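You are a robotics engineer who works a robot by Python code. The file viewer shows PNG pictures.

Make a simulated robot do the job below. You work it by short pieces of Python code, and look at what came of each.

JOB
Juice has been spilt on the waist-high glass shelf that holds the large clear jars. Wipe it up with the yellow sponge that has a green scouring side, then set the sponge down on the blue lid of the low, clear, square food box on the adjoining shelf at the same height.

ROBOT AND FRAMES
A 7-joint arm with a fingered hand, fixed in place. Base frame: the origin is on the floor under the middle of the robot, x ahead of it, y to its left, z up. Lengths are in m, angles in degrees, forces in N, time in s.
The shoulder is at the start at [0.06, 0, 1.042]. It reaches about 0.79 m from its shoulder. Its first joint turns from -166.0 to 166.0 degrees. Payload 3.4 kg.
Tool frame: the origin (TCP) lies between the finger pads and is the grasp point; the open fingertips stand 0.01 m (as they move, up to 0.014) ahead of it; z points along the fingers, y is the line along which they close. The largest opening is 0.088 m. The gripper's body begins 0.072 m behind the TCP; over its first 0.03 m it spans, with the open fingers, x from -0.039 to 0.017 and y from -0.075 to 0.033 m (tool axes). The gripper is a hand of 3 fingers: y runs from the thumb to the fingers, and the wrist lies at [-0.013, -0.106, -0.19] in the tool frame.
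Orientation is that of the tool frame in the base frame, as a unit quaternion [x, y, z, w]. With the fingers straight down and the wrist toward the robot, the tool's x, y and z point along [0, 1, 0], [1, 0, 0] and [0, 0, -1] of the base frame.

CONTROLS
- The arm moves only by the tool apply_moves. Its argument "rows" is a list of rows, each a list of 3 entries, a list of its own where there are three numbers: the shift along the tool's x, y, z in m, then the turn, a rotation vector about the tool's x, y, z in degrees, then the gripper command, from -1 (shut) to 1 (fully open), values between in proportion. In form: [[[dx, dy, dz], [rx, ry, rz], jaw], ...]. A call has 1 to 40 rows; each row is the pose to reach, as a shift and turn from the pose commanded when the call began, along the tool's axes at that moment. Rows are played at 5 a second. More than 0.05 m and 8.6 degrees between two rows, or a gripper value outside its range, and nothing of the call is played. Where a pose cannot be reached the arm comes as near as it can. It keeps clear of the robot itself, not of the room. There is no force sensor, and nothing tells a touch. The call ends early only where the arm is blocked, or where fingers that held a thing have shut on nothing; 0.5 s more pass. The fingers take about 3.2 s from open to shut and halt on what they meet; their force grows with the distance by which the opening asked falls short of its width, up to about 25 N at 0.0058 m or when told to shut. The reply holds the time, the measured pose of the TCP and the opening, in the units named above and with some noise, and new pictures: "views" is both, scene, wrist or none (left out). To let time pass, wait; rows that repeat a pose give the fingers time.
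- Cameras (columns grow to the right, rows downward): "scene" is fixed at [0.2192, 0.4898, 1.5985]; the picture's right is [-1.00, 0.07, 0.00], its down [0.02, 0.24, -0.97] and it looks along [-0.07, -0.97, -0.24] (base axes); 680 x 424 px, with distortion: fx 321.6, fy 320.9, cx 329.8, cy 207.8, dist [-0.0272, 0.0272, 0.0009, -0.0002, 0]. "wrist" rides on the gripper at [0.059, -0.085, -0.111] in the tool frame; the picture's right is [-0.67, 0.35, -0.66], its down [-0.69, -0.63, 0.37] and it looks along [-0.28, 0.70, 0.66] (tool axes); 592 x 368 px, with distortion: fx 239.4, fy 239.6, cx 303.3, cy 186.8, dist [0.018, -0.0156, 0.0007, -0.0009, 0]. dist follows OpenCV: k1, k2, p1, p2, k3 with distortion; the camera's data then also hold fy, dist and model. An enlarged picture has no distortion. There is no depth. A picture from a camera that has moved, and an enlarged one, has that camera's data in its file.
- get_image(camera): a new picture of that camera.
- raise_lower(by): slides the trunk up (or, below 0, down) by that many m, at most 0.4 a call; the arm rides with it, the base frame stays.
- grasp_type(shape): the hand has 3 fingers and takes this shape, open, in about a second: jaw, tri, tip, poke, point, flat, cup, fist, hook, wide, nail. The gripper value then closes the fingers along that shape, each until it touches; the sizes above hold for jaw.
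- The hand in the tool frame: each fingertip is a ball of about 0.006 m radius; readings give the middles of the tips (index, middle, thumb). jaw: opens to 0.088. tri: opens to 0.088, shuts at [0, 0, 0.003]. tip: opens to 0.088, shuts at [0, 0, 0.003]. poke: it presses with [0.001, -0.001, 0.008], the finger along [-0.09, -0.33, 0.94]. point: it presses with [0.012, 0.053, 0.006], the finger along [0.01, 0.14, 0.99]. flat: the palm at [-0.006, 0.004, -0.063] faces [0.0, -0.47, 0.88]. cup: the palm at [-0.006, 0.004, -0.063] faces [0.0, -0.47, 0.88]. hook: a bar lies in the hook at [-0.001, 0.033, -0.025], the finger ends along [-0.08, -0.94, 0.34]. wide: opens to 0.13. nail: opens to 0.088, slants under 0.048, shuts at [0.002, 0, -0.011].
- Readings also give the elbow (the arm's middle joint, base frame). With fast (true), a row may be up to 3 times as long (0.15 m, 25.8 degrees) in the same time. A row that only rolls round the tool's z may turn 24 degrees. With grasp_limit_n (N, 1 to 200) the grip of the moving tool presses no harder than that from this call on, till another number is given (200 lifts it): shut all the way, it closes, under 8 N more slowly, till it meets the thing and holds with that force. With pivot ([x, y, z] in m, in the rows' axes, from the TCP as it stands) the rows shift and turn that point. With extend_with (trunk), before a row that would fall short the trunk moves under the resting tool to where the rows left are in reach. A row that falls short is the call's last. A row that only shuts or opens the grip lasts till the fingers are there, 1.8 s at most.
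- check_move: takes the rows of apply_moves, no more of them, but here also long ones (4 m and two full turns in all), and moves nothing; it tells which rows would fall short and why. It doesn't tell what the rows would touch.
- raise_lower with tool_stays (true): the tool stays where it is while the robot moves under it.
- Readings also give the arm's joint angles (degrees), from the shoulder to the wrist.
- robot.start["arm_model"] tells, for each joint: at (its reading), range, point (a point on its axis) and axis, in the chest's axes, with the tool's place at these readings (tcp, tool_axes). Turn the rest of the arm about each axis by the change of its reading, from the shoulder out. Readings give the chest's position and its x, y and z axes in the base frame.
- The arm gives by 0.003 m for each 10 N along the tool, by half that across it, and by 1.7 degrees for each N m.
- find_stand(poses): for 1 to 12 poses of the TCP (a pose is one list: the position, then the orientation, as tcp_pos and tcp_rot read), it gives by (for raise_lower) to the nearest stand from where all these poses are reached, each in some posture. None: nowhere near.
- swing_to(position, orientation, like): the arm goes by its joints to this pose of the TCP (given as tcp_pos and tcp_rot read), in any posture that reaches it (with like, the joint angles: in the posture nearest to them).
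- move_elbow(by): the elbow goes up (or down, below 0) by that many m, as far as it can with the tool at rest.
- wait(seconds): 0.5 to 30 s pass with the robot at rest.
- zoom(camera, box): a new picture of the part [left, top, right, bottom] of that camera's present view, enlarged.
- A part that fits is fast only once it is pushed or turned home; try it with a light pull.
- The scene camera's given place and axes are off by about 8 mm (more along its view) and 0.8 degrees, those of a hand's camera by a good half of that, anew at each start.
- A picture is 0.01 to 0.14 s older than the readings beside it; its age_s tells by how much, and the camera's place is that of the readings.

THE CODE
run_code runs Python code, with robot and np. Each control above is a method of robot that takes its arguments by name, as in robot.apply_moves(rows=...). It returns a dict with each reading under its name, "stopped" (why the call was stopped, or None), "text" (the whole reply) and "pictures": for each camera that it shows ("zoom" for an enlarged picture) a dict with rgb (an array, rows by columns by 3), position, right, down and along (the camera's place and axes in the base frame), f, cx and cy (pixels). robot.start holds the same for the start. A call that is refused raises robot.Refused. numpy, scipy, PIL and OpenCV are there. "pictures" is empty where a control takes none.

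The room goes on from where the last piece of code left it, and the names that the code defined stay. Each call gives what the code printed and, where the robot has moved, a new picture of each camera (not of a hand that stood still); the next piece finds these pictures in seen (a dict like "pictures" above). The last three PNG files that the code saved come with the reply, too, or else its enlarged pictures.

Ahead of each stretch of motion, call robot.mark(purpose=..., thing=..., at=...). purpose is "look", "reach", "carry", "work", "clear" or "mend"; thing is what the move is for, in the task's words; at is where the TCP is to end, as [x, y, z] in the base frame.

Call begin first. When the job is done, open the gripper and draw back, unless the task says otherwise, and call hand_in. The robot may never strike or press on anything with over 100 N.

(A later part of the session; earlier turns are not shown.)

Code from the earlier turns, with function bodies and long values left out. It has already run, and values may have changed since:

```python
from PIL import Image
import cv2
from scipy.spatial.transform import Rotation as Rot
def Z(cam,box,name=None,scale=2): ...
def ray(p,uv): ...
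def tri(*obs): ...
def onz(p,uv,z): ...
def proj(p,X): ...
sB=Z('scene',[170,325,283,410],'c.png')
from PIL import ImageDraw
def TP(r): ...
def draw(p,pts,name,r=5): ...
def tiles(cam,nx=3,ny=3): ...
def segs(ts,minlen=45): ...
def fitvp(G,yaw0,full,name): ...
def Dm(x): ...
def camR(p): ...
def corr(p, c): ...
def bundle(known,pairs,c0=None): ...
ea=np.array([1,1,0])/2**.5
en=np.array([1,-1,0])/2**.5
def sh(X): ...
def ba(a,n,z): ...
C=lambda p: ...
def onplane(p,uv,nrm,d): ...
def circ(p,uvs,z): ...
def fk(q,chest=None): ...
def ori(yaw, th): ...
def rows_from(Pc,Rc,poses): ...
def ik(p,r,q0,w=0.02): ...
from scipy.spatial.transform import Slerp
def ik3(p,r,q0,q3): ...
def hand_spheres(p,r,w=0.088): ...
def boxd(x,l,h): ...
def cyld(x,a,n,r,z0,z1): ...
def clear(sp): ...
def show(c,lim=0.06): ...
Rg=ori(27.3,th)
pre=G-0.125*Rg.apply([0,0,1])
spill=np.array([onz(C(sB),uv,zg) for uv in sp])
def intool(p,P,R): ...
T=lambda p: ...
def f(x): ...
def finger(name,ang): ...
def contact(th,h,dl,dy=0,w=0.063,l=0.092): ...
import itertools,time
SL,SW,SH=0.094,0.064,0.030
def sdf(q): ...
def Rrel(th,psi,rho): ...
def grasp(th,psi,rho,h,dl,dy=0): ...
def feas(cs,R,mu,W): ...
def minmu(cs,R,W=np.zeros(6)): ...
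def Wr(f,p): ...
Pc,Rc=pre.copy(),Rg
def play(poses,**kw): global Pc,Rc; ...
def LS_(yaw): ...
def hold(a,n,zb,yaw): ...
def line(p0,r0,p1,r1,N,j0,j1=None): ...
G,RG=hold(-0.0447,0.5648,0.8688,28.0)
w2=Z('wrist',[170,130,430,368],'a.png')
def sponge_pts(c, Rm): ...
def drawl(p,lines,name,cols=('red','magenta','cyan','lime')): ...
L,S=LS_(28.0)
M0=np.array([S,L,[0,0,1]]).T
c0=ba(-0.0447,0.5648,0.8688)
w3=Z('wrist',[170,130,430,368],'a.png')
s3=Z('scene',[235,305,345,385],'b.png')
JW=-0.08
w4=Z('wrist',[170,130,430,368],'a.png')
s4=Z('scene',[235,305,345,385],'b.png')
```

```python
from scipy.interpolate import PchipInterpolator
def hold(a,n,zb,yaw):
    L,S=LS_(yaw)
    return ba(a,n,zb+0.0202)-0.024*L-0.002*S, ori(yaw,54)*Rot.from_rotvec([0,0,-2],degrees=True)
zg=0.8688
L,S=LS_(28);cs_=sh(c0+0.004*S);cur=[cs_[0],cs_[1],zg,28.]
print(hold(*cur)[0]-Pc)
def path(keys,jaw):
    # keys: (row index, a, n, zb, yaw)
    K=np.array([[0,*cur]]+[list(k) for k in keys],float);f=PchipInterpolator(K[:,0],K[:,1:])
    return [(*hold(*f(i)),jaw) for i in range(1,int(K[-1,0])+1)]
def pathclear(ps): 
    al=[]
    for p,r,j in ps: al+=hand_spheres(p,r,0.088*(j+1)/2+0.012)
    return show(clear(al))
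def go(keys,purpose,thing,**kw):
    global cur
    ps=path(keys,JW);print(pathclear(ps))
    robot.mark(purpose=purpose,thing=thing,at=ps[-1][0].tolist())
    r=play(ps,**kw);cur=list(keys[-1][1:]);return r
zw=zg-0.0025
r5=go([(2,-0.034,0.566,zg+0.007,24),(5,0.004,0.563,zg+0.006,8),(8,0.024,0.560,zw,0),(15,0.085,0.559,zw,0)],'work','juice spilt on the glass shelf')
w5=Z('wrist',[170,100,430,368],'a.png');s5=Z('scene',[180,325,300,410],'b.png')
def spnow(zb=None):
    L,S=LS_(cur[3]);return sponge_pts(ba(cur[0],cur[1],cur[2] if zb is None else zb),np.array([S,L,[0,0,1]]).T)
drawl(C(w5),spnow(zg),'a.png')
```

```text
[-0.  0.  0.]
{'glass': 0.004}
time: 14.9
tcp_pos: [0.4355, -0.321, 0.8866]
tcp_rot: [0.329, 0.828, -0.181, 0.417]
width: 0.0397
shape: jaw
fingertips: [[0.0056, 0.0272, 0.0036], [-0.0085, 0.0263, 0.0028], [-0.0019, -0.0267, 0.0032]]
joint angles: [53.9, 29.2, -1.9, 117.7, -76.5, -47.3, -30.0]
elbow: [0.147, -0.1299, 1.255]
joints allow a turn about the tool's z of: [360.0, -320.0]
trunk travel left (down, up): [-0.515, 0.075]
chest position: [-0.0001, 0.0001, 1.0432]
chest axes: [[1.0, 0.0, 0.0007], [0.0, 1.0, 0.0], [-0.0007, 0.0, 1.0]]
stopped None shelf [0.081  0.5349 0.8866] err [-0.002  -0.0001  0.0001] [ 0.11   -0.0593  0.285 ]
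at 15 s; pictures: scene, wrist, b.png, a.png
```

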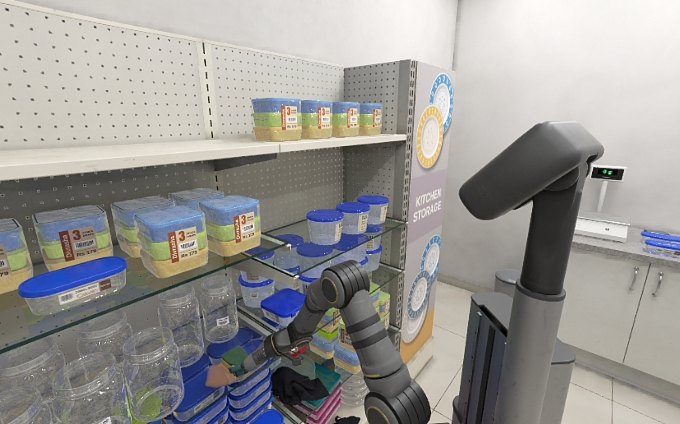

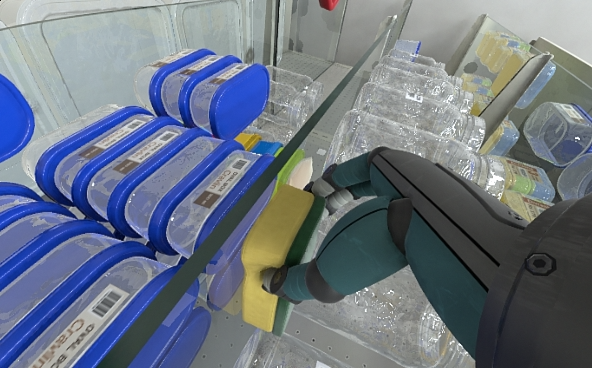

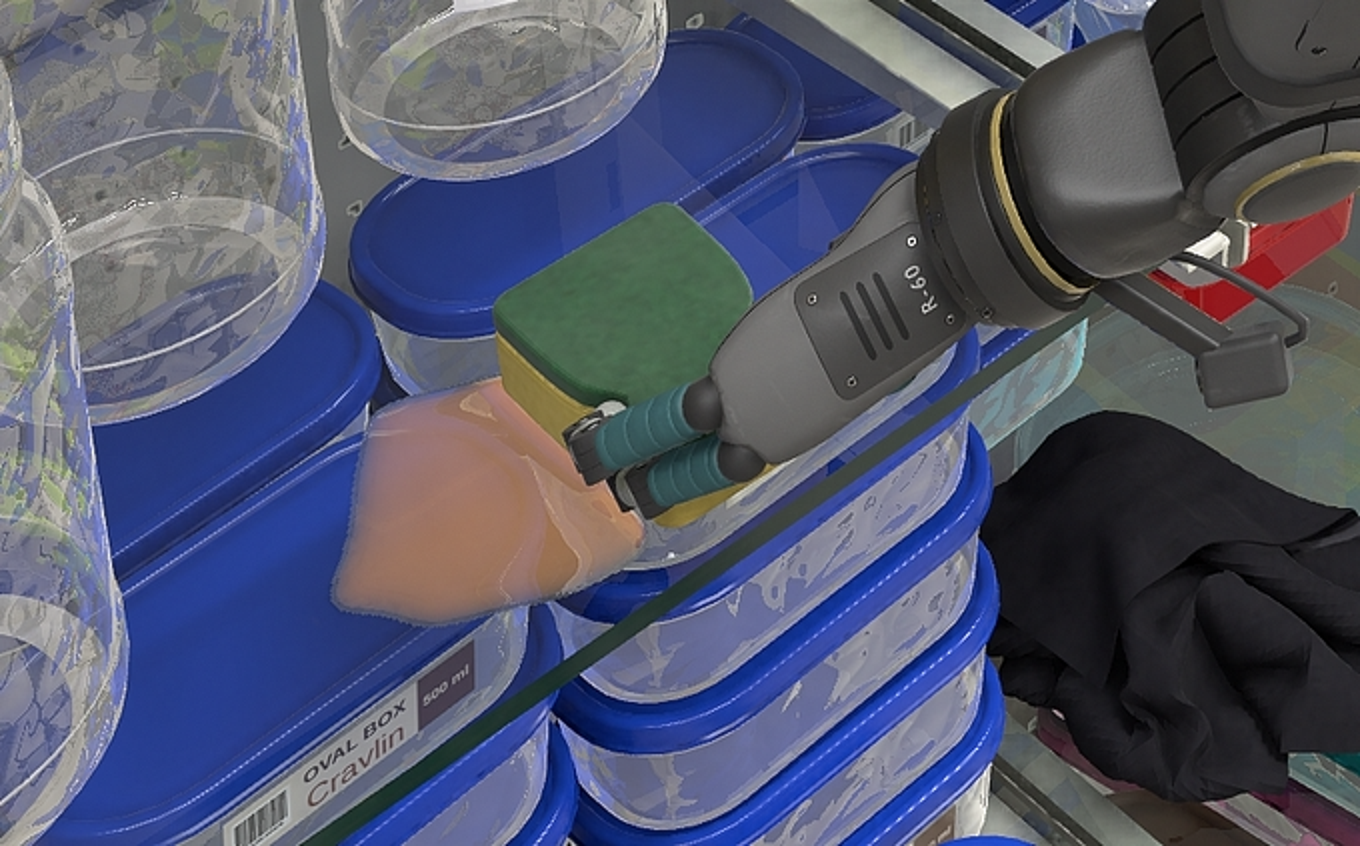

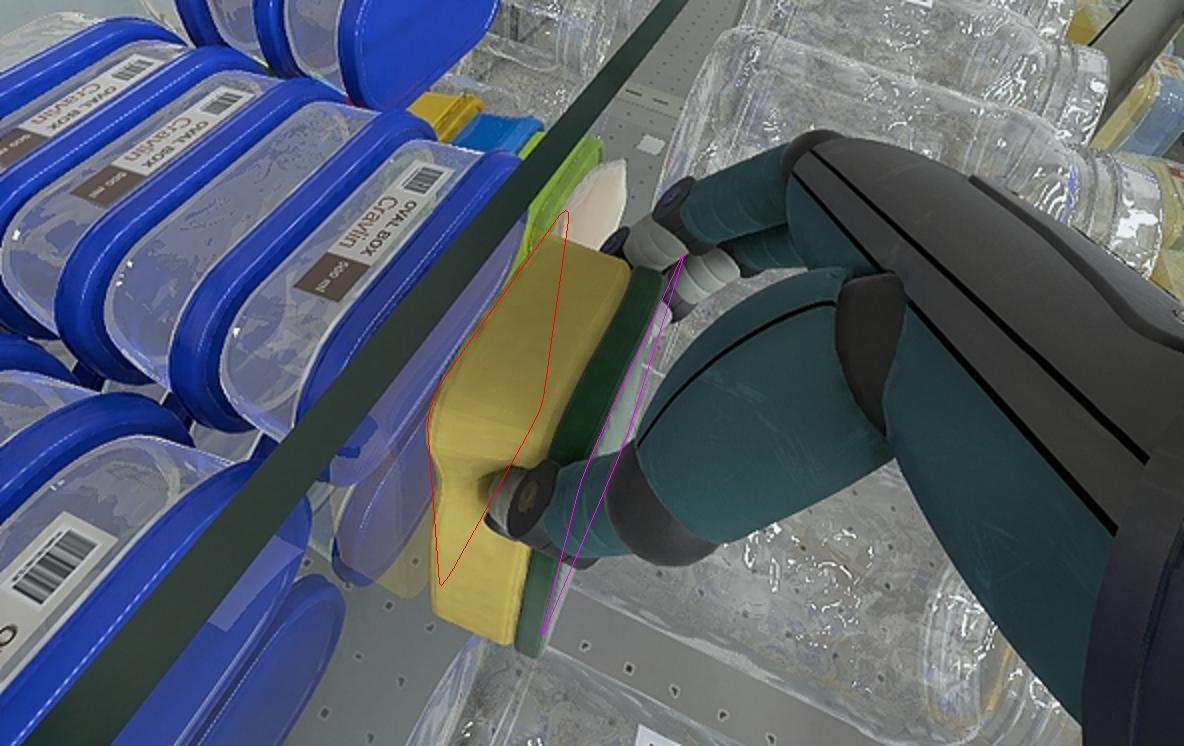

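```python
def projN(p,X):
    X=X-p['position'];z=X@p['along'];return p['f']*(X@p['right'])/z+p['cx'],p['f']*(X@p['down'])/z+p['cy']
def rect(p,z=None,ar=(0.26,-0.06),nr=(0.70,0.47),res=0.0003,lines=()):
    z=zg if z is None else z
    A=np.arange(ar[0],ar[1],-res);N=np.arange(nr[0],nr[1],-res)
    AA,NN=np.meshgrid(A,N);X=AA[...,None]*ea+NN[...,None]*en+np.array([0,0,z])
    u,v=projN(C(p),X);im=Image.fromarray(cv2.remap(p['rgb'],u.astype(np.float32),v.astype(np.float32),cv2.INTER_CUBIC));d=ImageDraw.Draw(im)
    for a in np.arange(-0.4,0.4,0.02):
        x=(ar[0]-a)/res;d.line([x,0,x,8],fill='white');d.text((x-10,10),'%.2f'%a,fill='white')
        for n in np.arange(0.46,0.8,0.02):
            y=(nr[0]-n)/res;d.point([x,y],fill='white')
    for n in np.arange(0.46,0.8,0.02):
        y=(nr[0]-n)/res;d.line([0,y,8,y],fill='white');d.text((10,y-5),'%.2f'%n,fill='white')
    for l in lines: d.line([((ar[0]-sh(x)[0])/res,(nr[0]-sh(x)[1])/res) for x in l],fill='red')
    return im
spl=list(spill)+[spill[0]]
rect(s5,lines=[spl]).save('a.png');rect(s5,z=zg+0.029,lines=[spnow()[0]]).save('b.png');rect(sB,lines=[spl]).save('c.png')
```

```text
at 15 s; pictures: a.png, b.png, c.png
```

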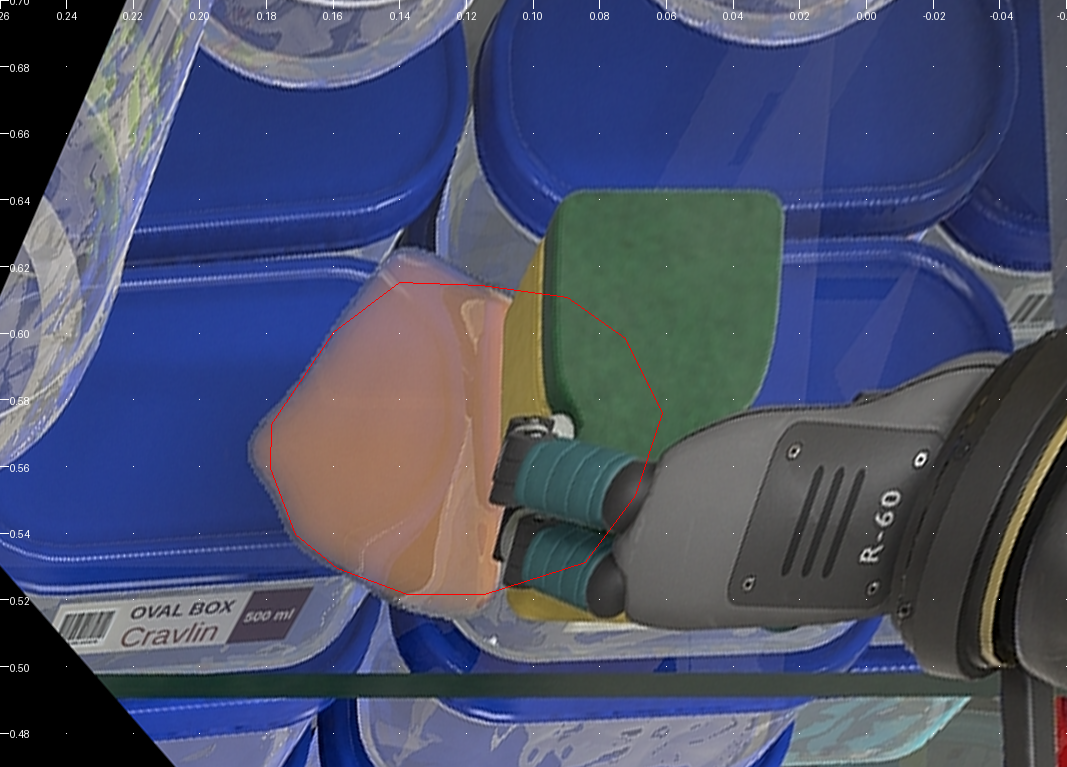

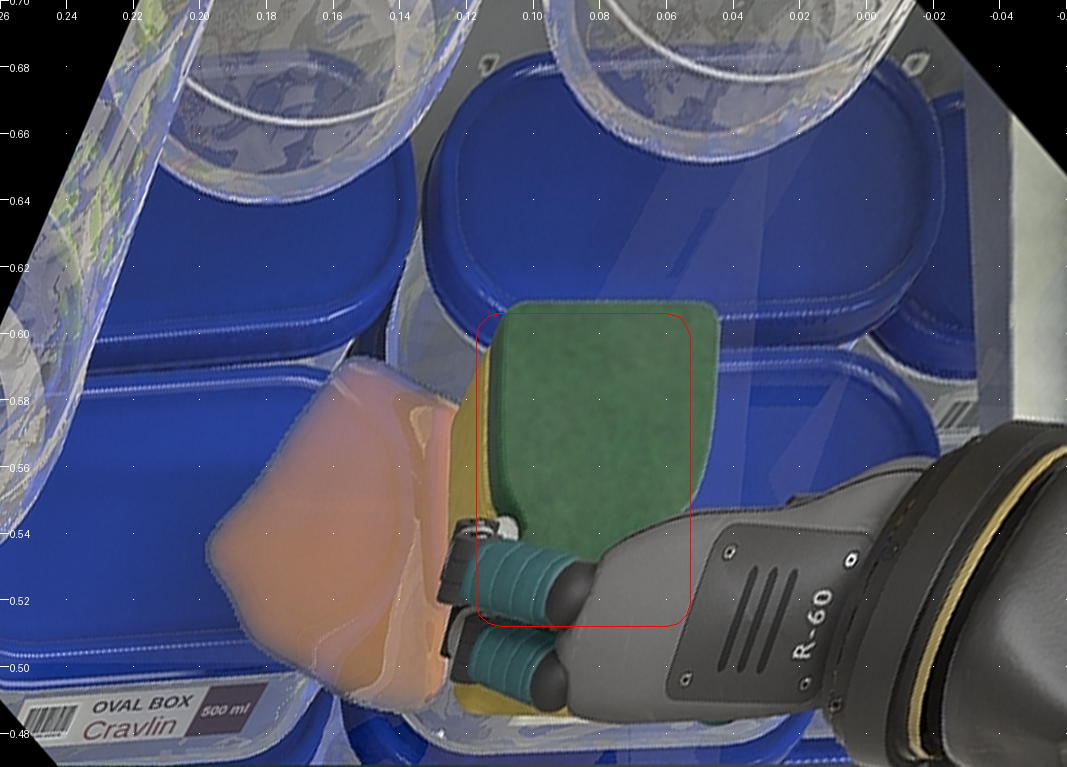

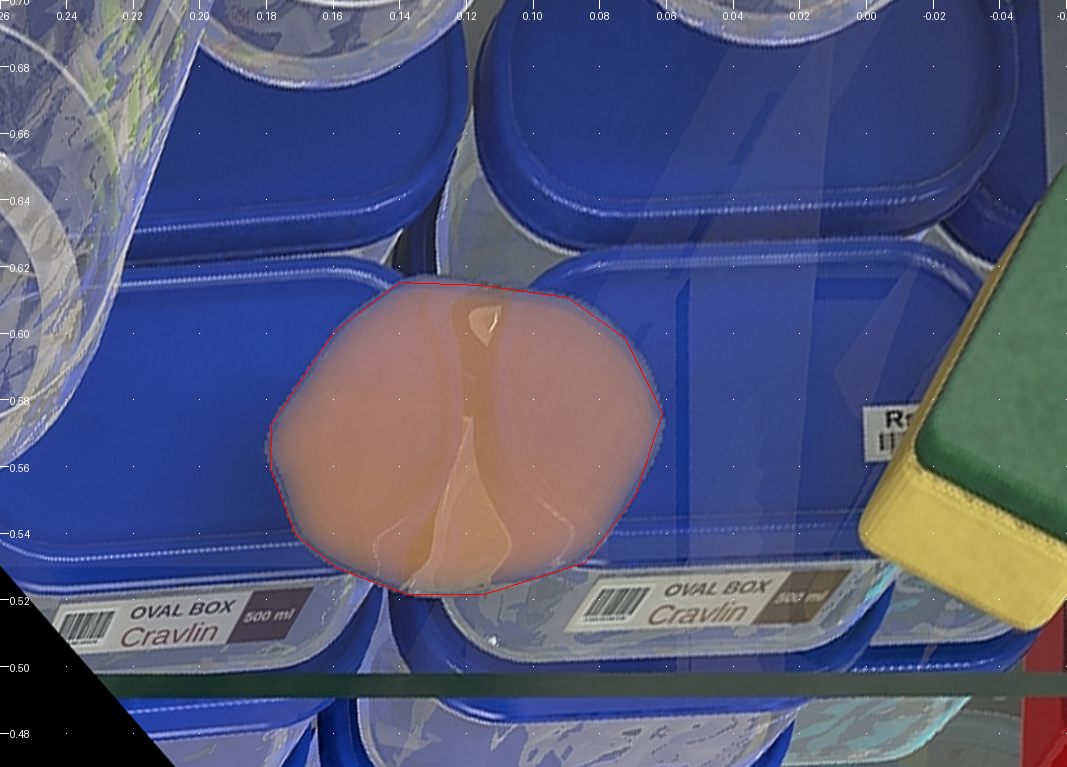

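```python
r6=go([(6,0.092,0.555,zw,4),(20,0.128,0.555,zw,8)],'work','juice spilt on the glass shelf')
w6=Z('wrist',[170,100,430,368],'a.png');s6=Z('scene',[180,325,300,410],'b.png')
rect(s6,lines=[spl]).save('c.png')
```

```text
{'glass': 0.004}
time: 19.3
tcp_pos: [0.4674, -0.2838, 0.887]
tcp_rot: [0.382, 0.804, -0.208, 0.406]
width: 0.0403
shape: jaw
fingertips: [[0.0056, 0.0272, 0.0036], [-0.009, 0.0267, 0.0041], [-0.0017, -0.027, 0.0021]]
joint angles: [46.3, 26.1, 1.7, 123.7, -53.6, -38.6, -40.8]
elbow: [0.1632, -0.1059, 1.261]
joints allow a turn about the tool's z of: [360.0, -250.0]
trunk travel left (down, up): [-0.515, 0.075]
chest position: [-0.0001, 0.0002, 1.0432]
chest axes: [[1.0, 0.0, 0.0007], [0.0, 1.0, -0.0001], [-0.0007, 0.0001, 1.0]]
stopped None shelf [0.1298 0.5312 0.887 ] err [0.0005 0.0002 0.0005] [-0.3636 -0.2807  0.0174]
at 19 s; pictures: scene, wrist, a.png, b.png, c.png
```

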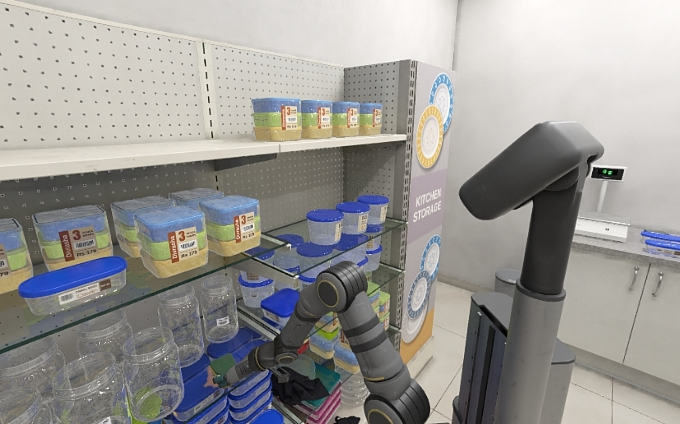

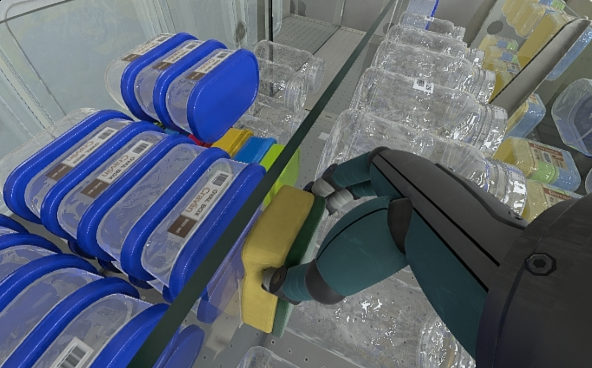

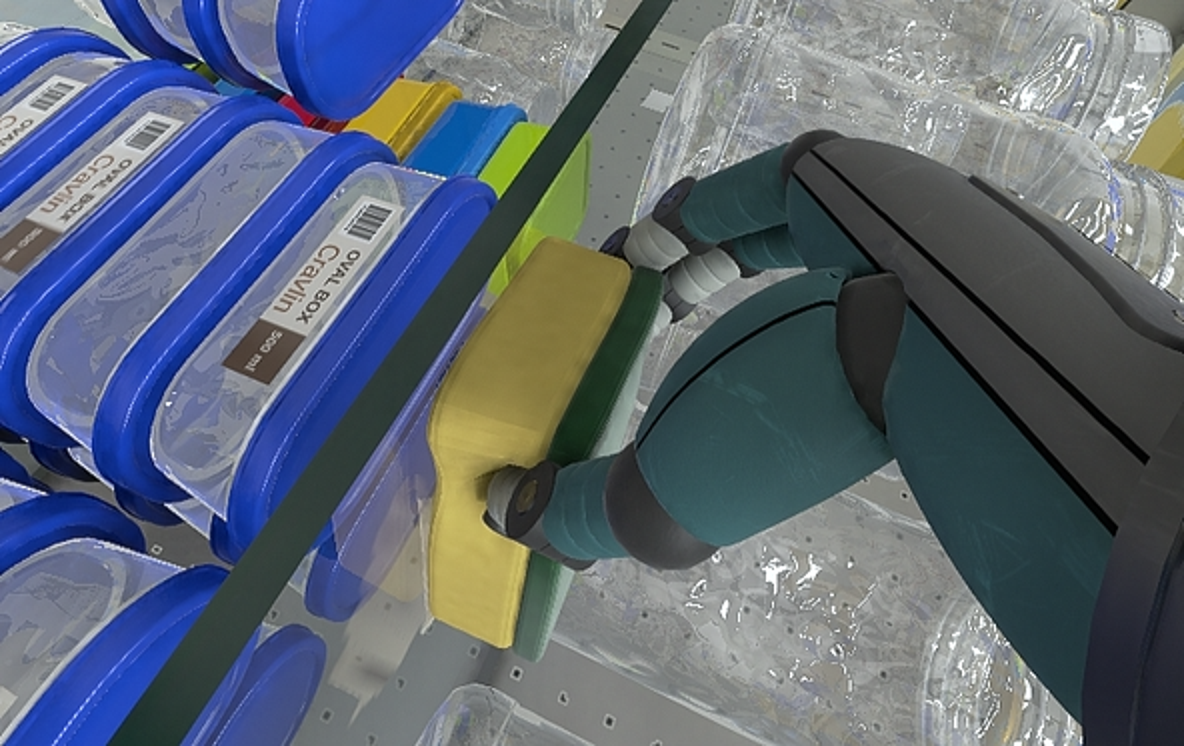

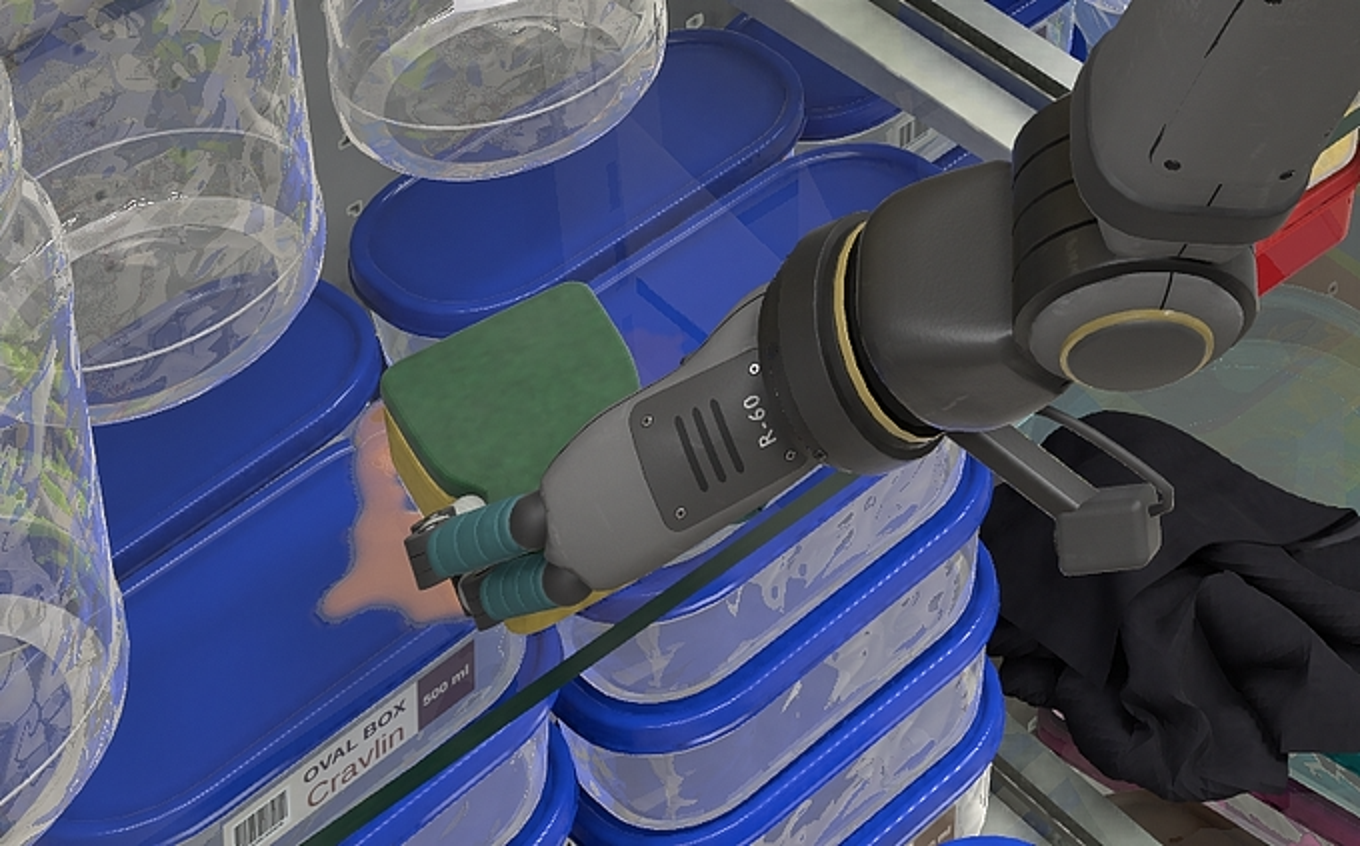

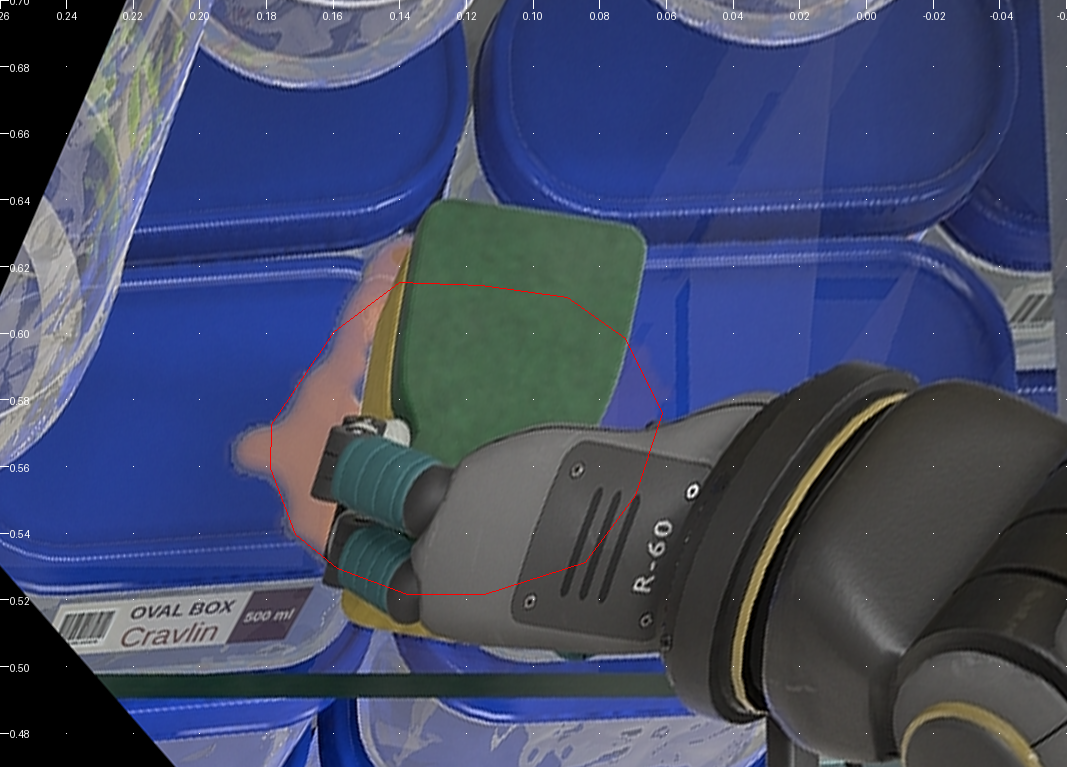

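```python
r7=go([(11,0.170,0.556,zw,7),(15,0.177,0.570,zw,5),(20,0.165,0.592,zw,2),(26,0.135,0.594,zw,0),(40,0.030,0.588,zw,0)],'work','juice spilt on the glass shelf')
w7=Z('wrist',[200,80,400,340],'a.png');s7=Z('scene',[180,325,300,410],'b.png')
rect(s7,lines=[spl]).save('c.png')
```

```text
{'glass': 0.004, 'jar3': 0.021}
time: 27.8
tcp_pos: [0.4181, -0.3784, 0.8861]
tcp_rot: [0.327, 0.828, -0.181, 0.418]
width: 0.0403
shape: jaw
fingertips: [[0.0056, 0.0272, 0.0036], [-0.009, 0.0267, 0.0041], [-0.0017, -0.027, 0.0021]]
joint angles: [59.9, 35.0, -3.0, 107.2, -86.0, -51.1, -23.2]
elbow: [0.147, -0.1549, 1.237]
joints allow a turn about the tool's z of: [360.0, -320.0]
trunk travel left (down, up): [-0.515, 0.075]
chest position: [-0.0, 0.0001, 1.0433]
chest axes: [[1.0, 0.0, 0.0005], [0.0, 1.0, 0.0], [-0.0005, 0.0, 1.0]]
stopped None shelf [0.0281 0.5632 0.8861] err [ 0.0001 -0.0008 -0.0004] [-0.0228 -0.1958  0.1159]
at 28 s; pictures: scene, wrist, a.png, b.png, c.png
```

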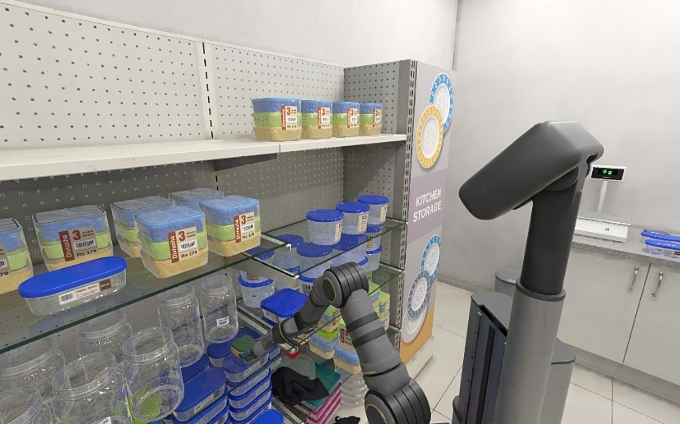

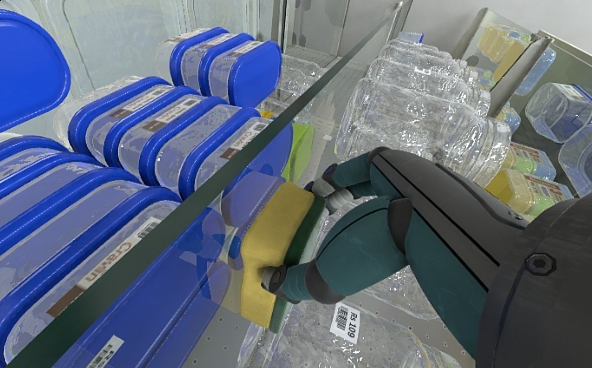

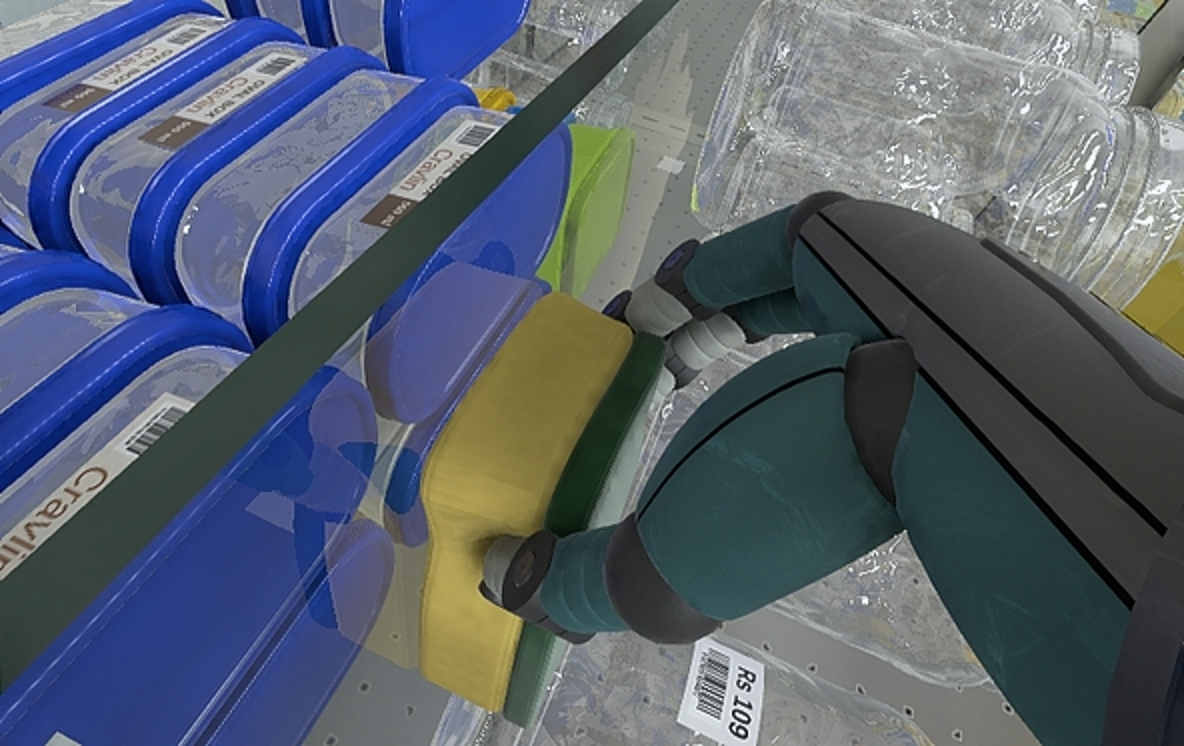

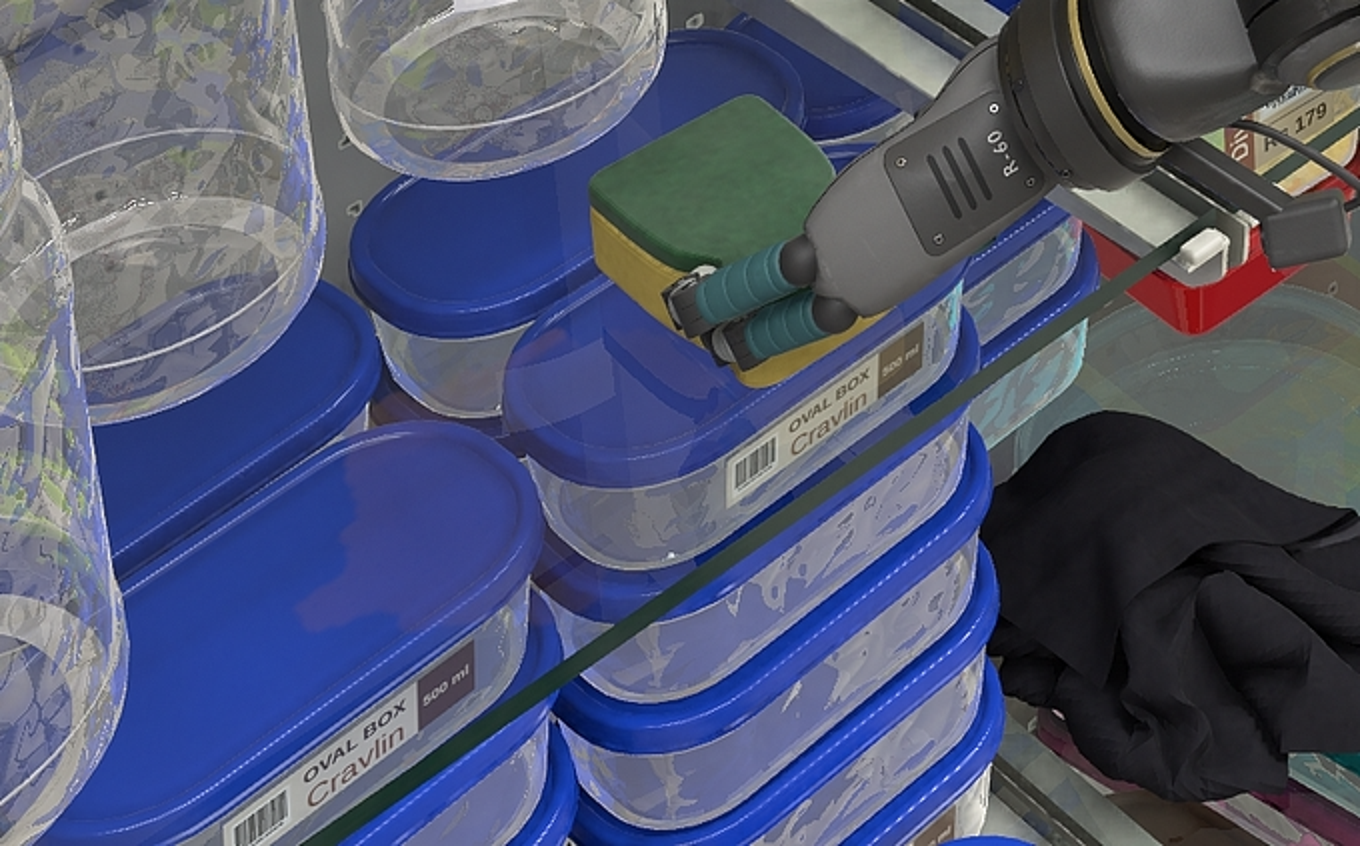

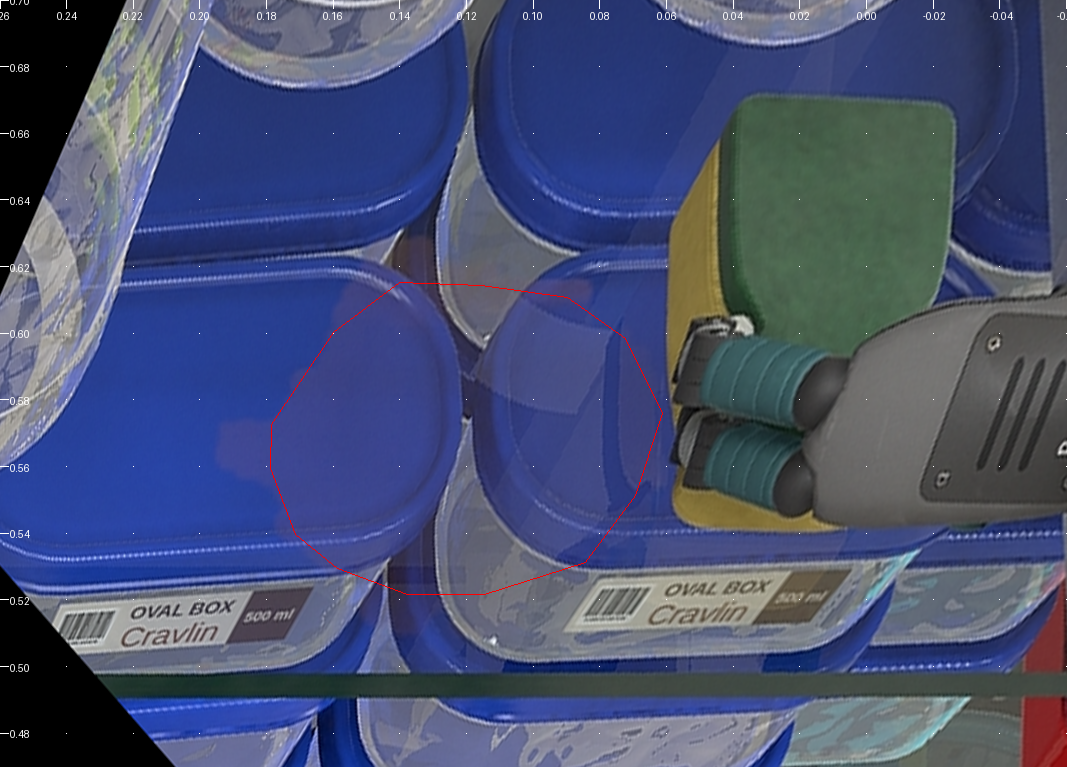

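```python
def avgZ(cam,box,N=4):
    ps=[Z(cam,box) for _ in range(N)];p=dict(ps[0]);p['rgb']=np.mean([q['rgb'] for q in ps],0).round().astype(np.uint8);return p
def samp(p,a,n,r=0.003):
    AA,NN=np.meshgrid(np.linspace(a-r,a+r,12),np.linspace(n-r,n+r,12));X=AA[...,None]*ea+NN[...,None]*en+np.array([0,0,zg])
    u,v=projN(C(p),X);return cv2.remap(p['rgb'].astype(np.float32),u.astype(np.float32),v.astype(np.float32),cv2.INTER_LINEAR).mean((0,1)).round(1)
probe=[(0.205,0.565),(0.185,0.59),(0.186,0.565),(0.165,0.565),(0.15,0.58),(0.15,0.60),(0.165,0.545),(0.092,0.613),(0.135,0.62)]
s7a=avgZ('scene',[180,325,300,410])
zw2=zg-0.0045
r8=go([(4,0.045,0.560,zw2,0),(8,0.085,0.553,zw2,0),(17,0.172,0.554,zw2,3),(20,0.179,0.572,zw2,3),(24,0.162,0.594,zw2,1),(29,0.125,0.596,zw2,0),(40,0.025,0.588,zw2,0)],'work','juice spilt on the glass shelf')
w8=Z('wrist',[200,80,400,340],'a.png');s8=Z('scene',[180,325,300,410],'b.png');s8a=avgZ('scene',[180,325,300,410])
rect(s8a,lines=[spl]).save('c.png')
for a,n in probe: print(a,n,samp(sB,a,n),samp(s7a,a,n),samp(s8a,a,n))
```

```text
{'glass': 0.002, 'jar3': 0.019}
time: 36.4
tcp_pos: [0.4146, -0.3813, 0.8854]
tcp_rot: [0.327, 0.829, -0.181, 0.416]
width: 0.0405
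shape: jaw
fingertips: [[0.0056, 0.0272, 0.0036], [-0.009, 0.0267, 0.0041], [-0.0017, -0.027, 0.0021]]
joint angles: [61.8, 35.6, -1.7, 106.6, -87.2, -51.1, -23.1]
elbow: [0.1464, -0.1599, 1.2348]
joints allow a turn about the tool's z of: [360.0, -320.0]
trunk travel left (down, up): [-0.515, 0.075]
chest position: [-0.0, 0.0002, 1.0433]
chest axes: [[1.0, 0.0, 0.0006], [0.0, 1.0, -0.0001], [-0.0006, 0.0001, 1.0]]
stopped None shelf [0.0235 0.5628 0.8854] err [ 0.0005 -0.0012  0.0009] [0.0313 0.0419 0.0369]
0.205 0.565 [ 39.   61.8 143.5] [ 40.2  67.4 161.7] [ 40.2  67.8 162.8]
0.185 0.59 [ 40.1  65.1 153.3] [ 39.2  62.6 145.1] [ 39.3  63.  146.4]
0.186 0.565 [ 38.3  56.6 125.6] [ 63.3  71.6 148.1] [ 50.6  68.7 154.2]
0.165 0.565 [159.5 117.5 100.6] [ 59.6  68.7 143.1] [ 47.3  66.3 148.9]
0.15 0.58 [163.7 120.1 107. ] [ 57.4  66.9 137.6] [ 46.8  64.  140.7]
0.15 0.6 [147.4 115.6 121.6] [ 58.2  66.1 134.3] [ 46.7  62.7 137.3]
0.165 0.545 [146.9 111.7  97.8] [ 61.5  69.7 143. ] [ 49.5  67.2 148.6]
0.092 0.613 [ 59.1  73.5 137.9] [ 69.   67.6 122.1] [ 53.1  62.7 127.3]
0.135 0.62 [39.7 46.6 83. ] [64.4 56.5 81.7] [48.6 49.4 83. ]
at 36 s; pictures: scene, wrist, a.png, b.png, c.png
```

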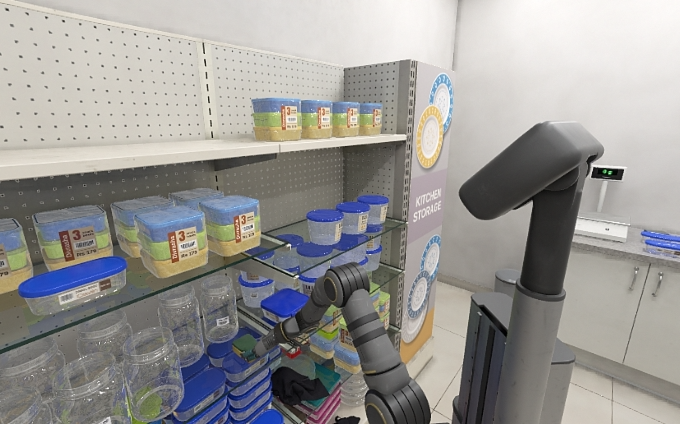

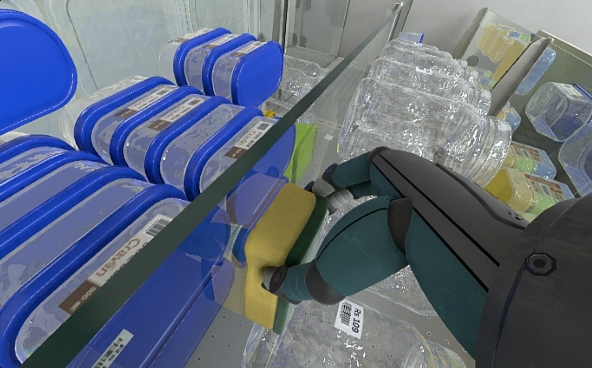

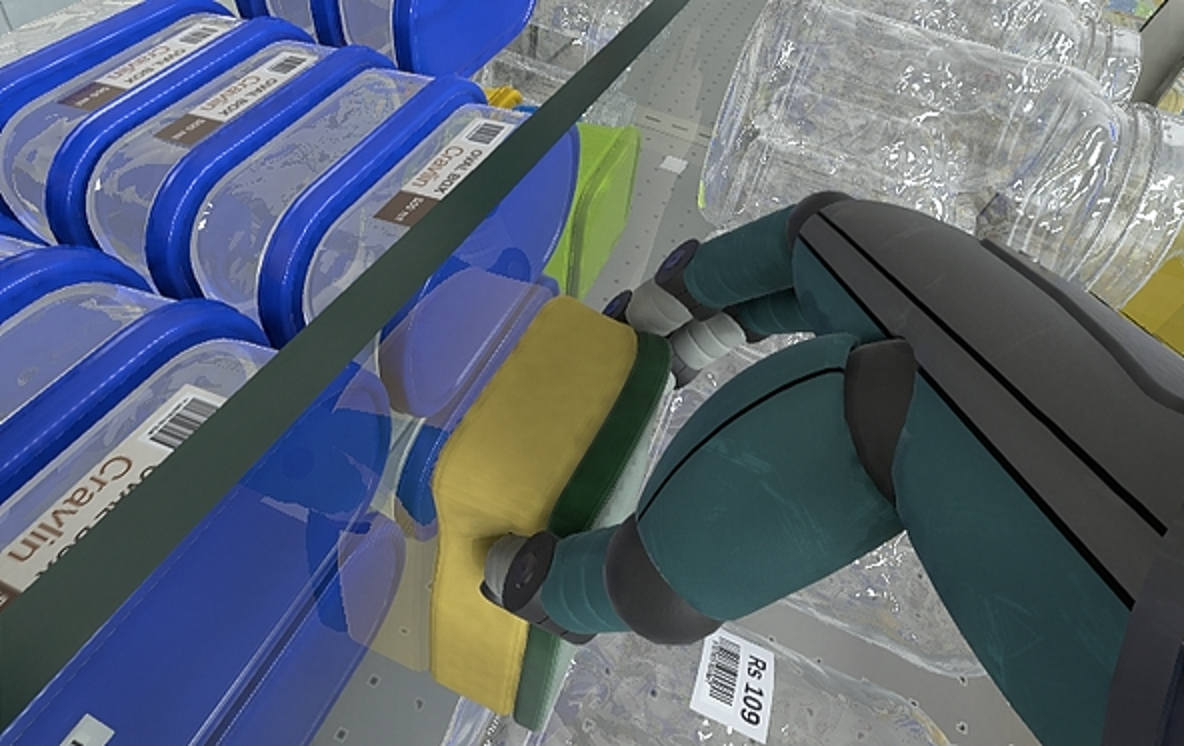

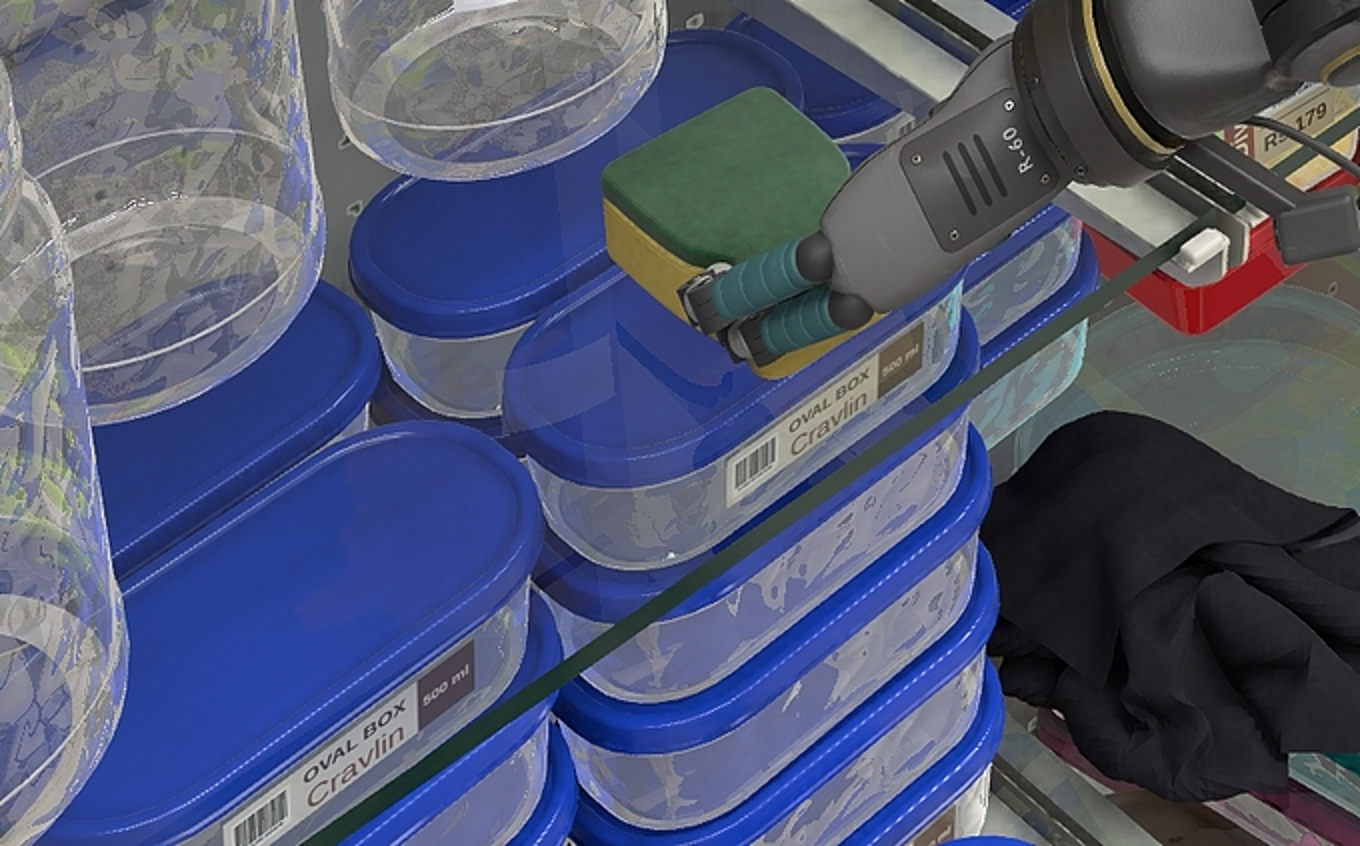

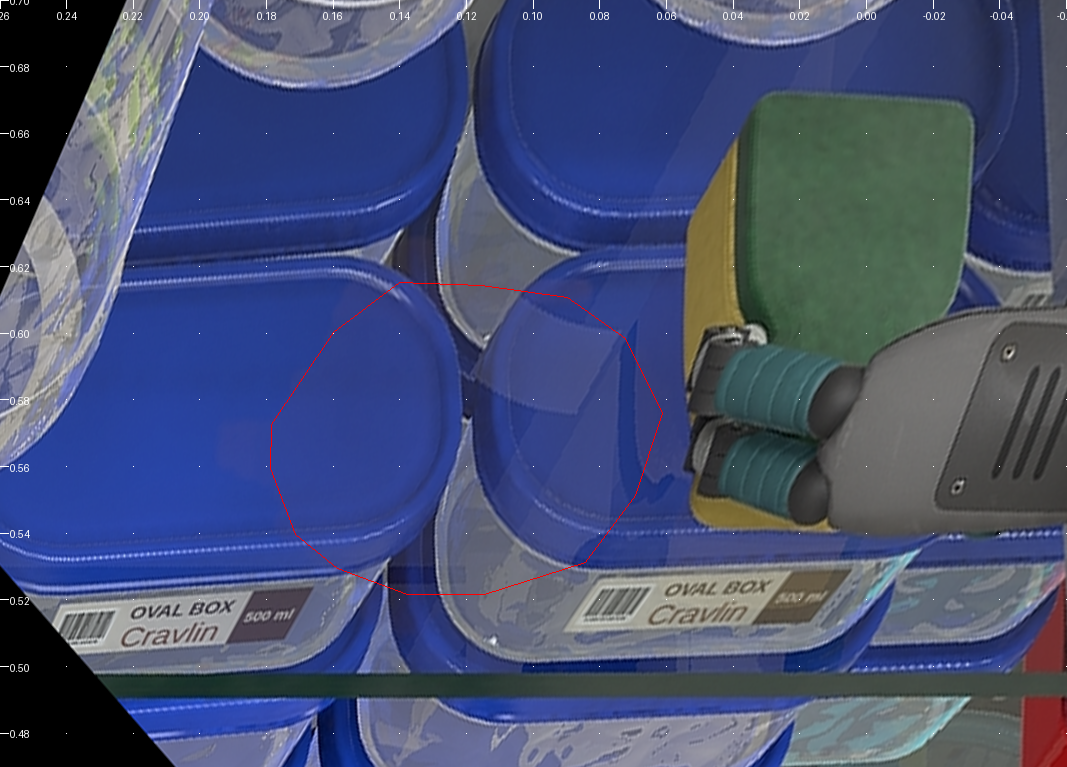

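```python
r9=go([(4,0.045,0.560,zw2,0),(8,0.085,0.553,zw2,0),(16,0.172,0.554,zw2,3),(20,0.180,0.574,zw2,3),(24,0.164,0.595,zw2,1),(29,0.125,0.597,zw2,0),(40,0.025,0.588,zw2,0)],'work','juice spilt on the glass shelf')
w9=Z('wrist',[200,80,400,340],'a.png');s9=Z('scene',[180,325,300,410],'b.png');s9a=avgZ('scene',[180,325,300,410])
rect(s9a,lines=[]).save('c.png')
for a,n in probe: print(a,n,samp(s7a,a,n),samp(s8a,a,n),samp(s9a,a,n))
```

```text
{'glass': 0.002, 'jar3': 0.018}
time: 44.9
tcp_pos: [0.4161, -0.3805, 0.8852]
tcp_rot: [0.329, 0.827, -0.181, 0.418]
width: 0.0405
shape: jaw
fingertips: [[0.0056, 0.0272, 0.0036], [-0.009, 0.0267, 0.0041], [-0.0017, -0.027, 0.0021]]
joint angles: [62.9, 35.7, -0.2, 106.4, -87.4, -50.4, -23.2]
elbow: [0.14, -0.1596, 1.2339]
joints allow a turn about the tool's z of: [360.0, -320.0]
trunk travel left (down, up): [-0.515, 0.075]
chest position: [-0.0, 0.0002, 1.043]
chest axes: [[1.0, 0.0, 0.0006], [0.0, 1.0, -0.0001], [-0.0006, 0.0001, 1.0]]
stopped None shelf [0.0252 0.5633 0.8852] err [ 0.0022 -0.0007  0.0007] [ 0.0934 -0.2021  0.3433]
0.205 0.565 [ 40.2  67.4 161.7] [ 40.2  67.8 162.8] [ 40.1  67.7 162.5]
0.185 0.59 [ 39.2  62.6 145.1] [ 39.3  63.  146.4] [ 39.3  63.1 146.5]
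0.186 0.565 [ 63.3  71.6 148.1] [ 50.6  68.7 154.2] [ 44.2  67.6 157. ]
0.165 0.565 [ 59.6  68.7 143.1] [ 47.3  66.3 148.9] [ 43.2  65.7 151.1]
0.15 0.58 [ 57.4  66.9 137.6] [ 46.8  64.  140.7] [ 40.2  62.5 143.1]
0.15 0.6 [ 58.2  66.1 134.3] [ 46.7  62.7 137.3] [ 41.1  61.6 139.2]
0.165 0.545 [ 61.5  69.7 143. ] [ 49.5  67.2 148.6] [ 45.3  66.2 150.8]
0.092 0.613 [ 69.   67.6 122.1] [ 53.1  62.7 127.3] [ 43.8  59.3 128.4]
0.135 0.62 [64.4 56.5 81.7] [48.6 49.4 83. ] [40.7 45.7 83.6]
at 45 s; pictures: scene, wrist, a.png, b.png, c.png
```

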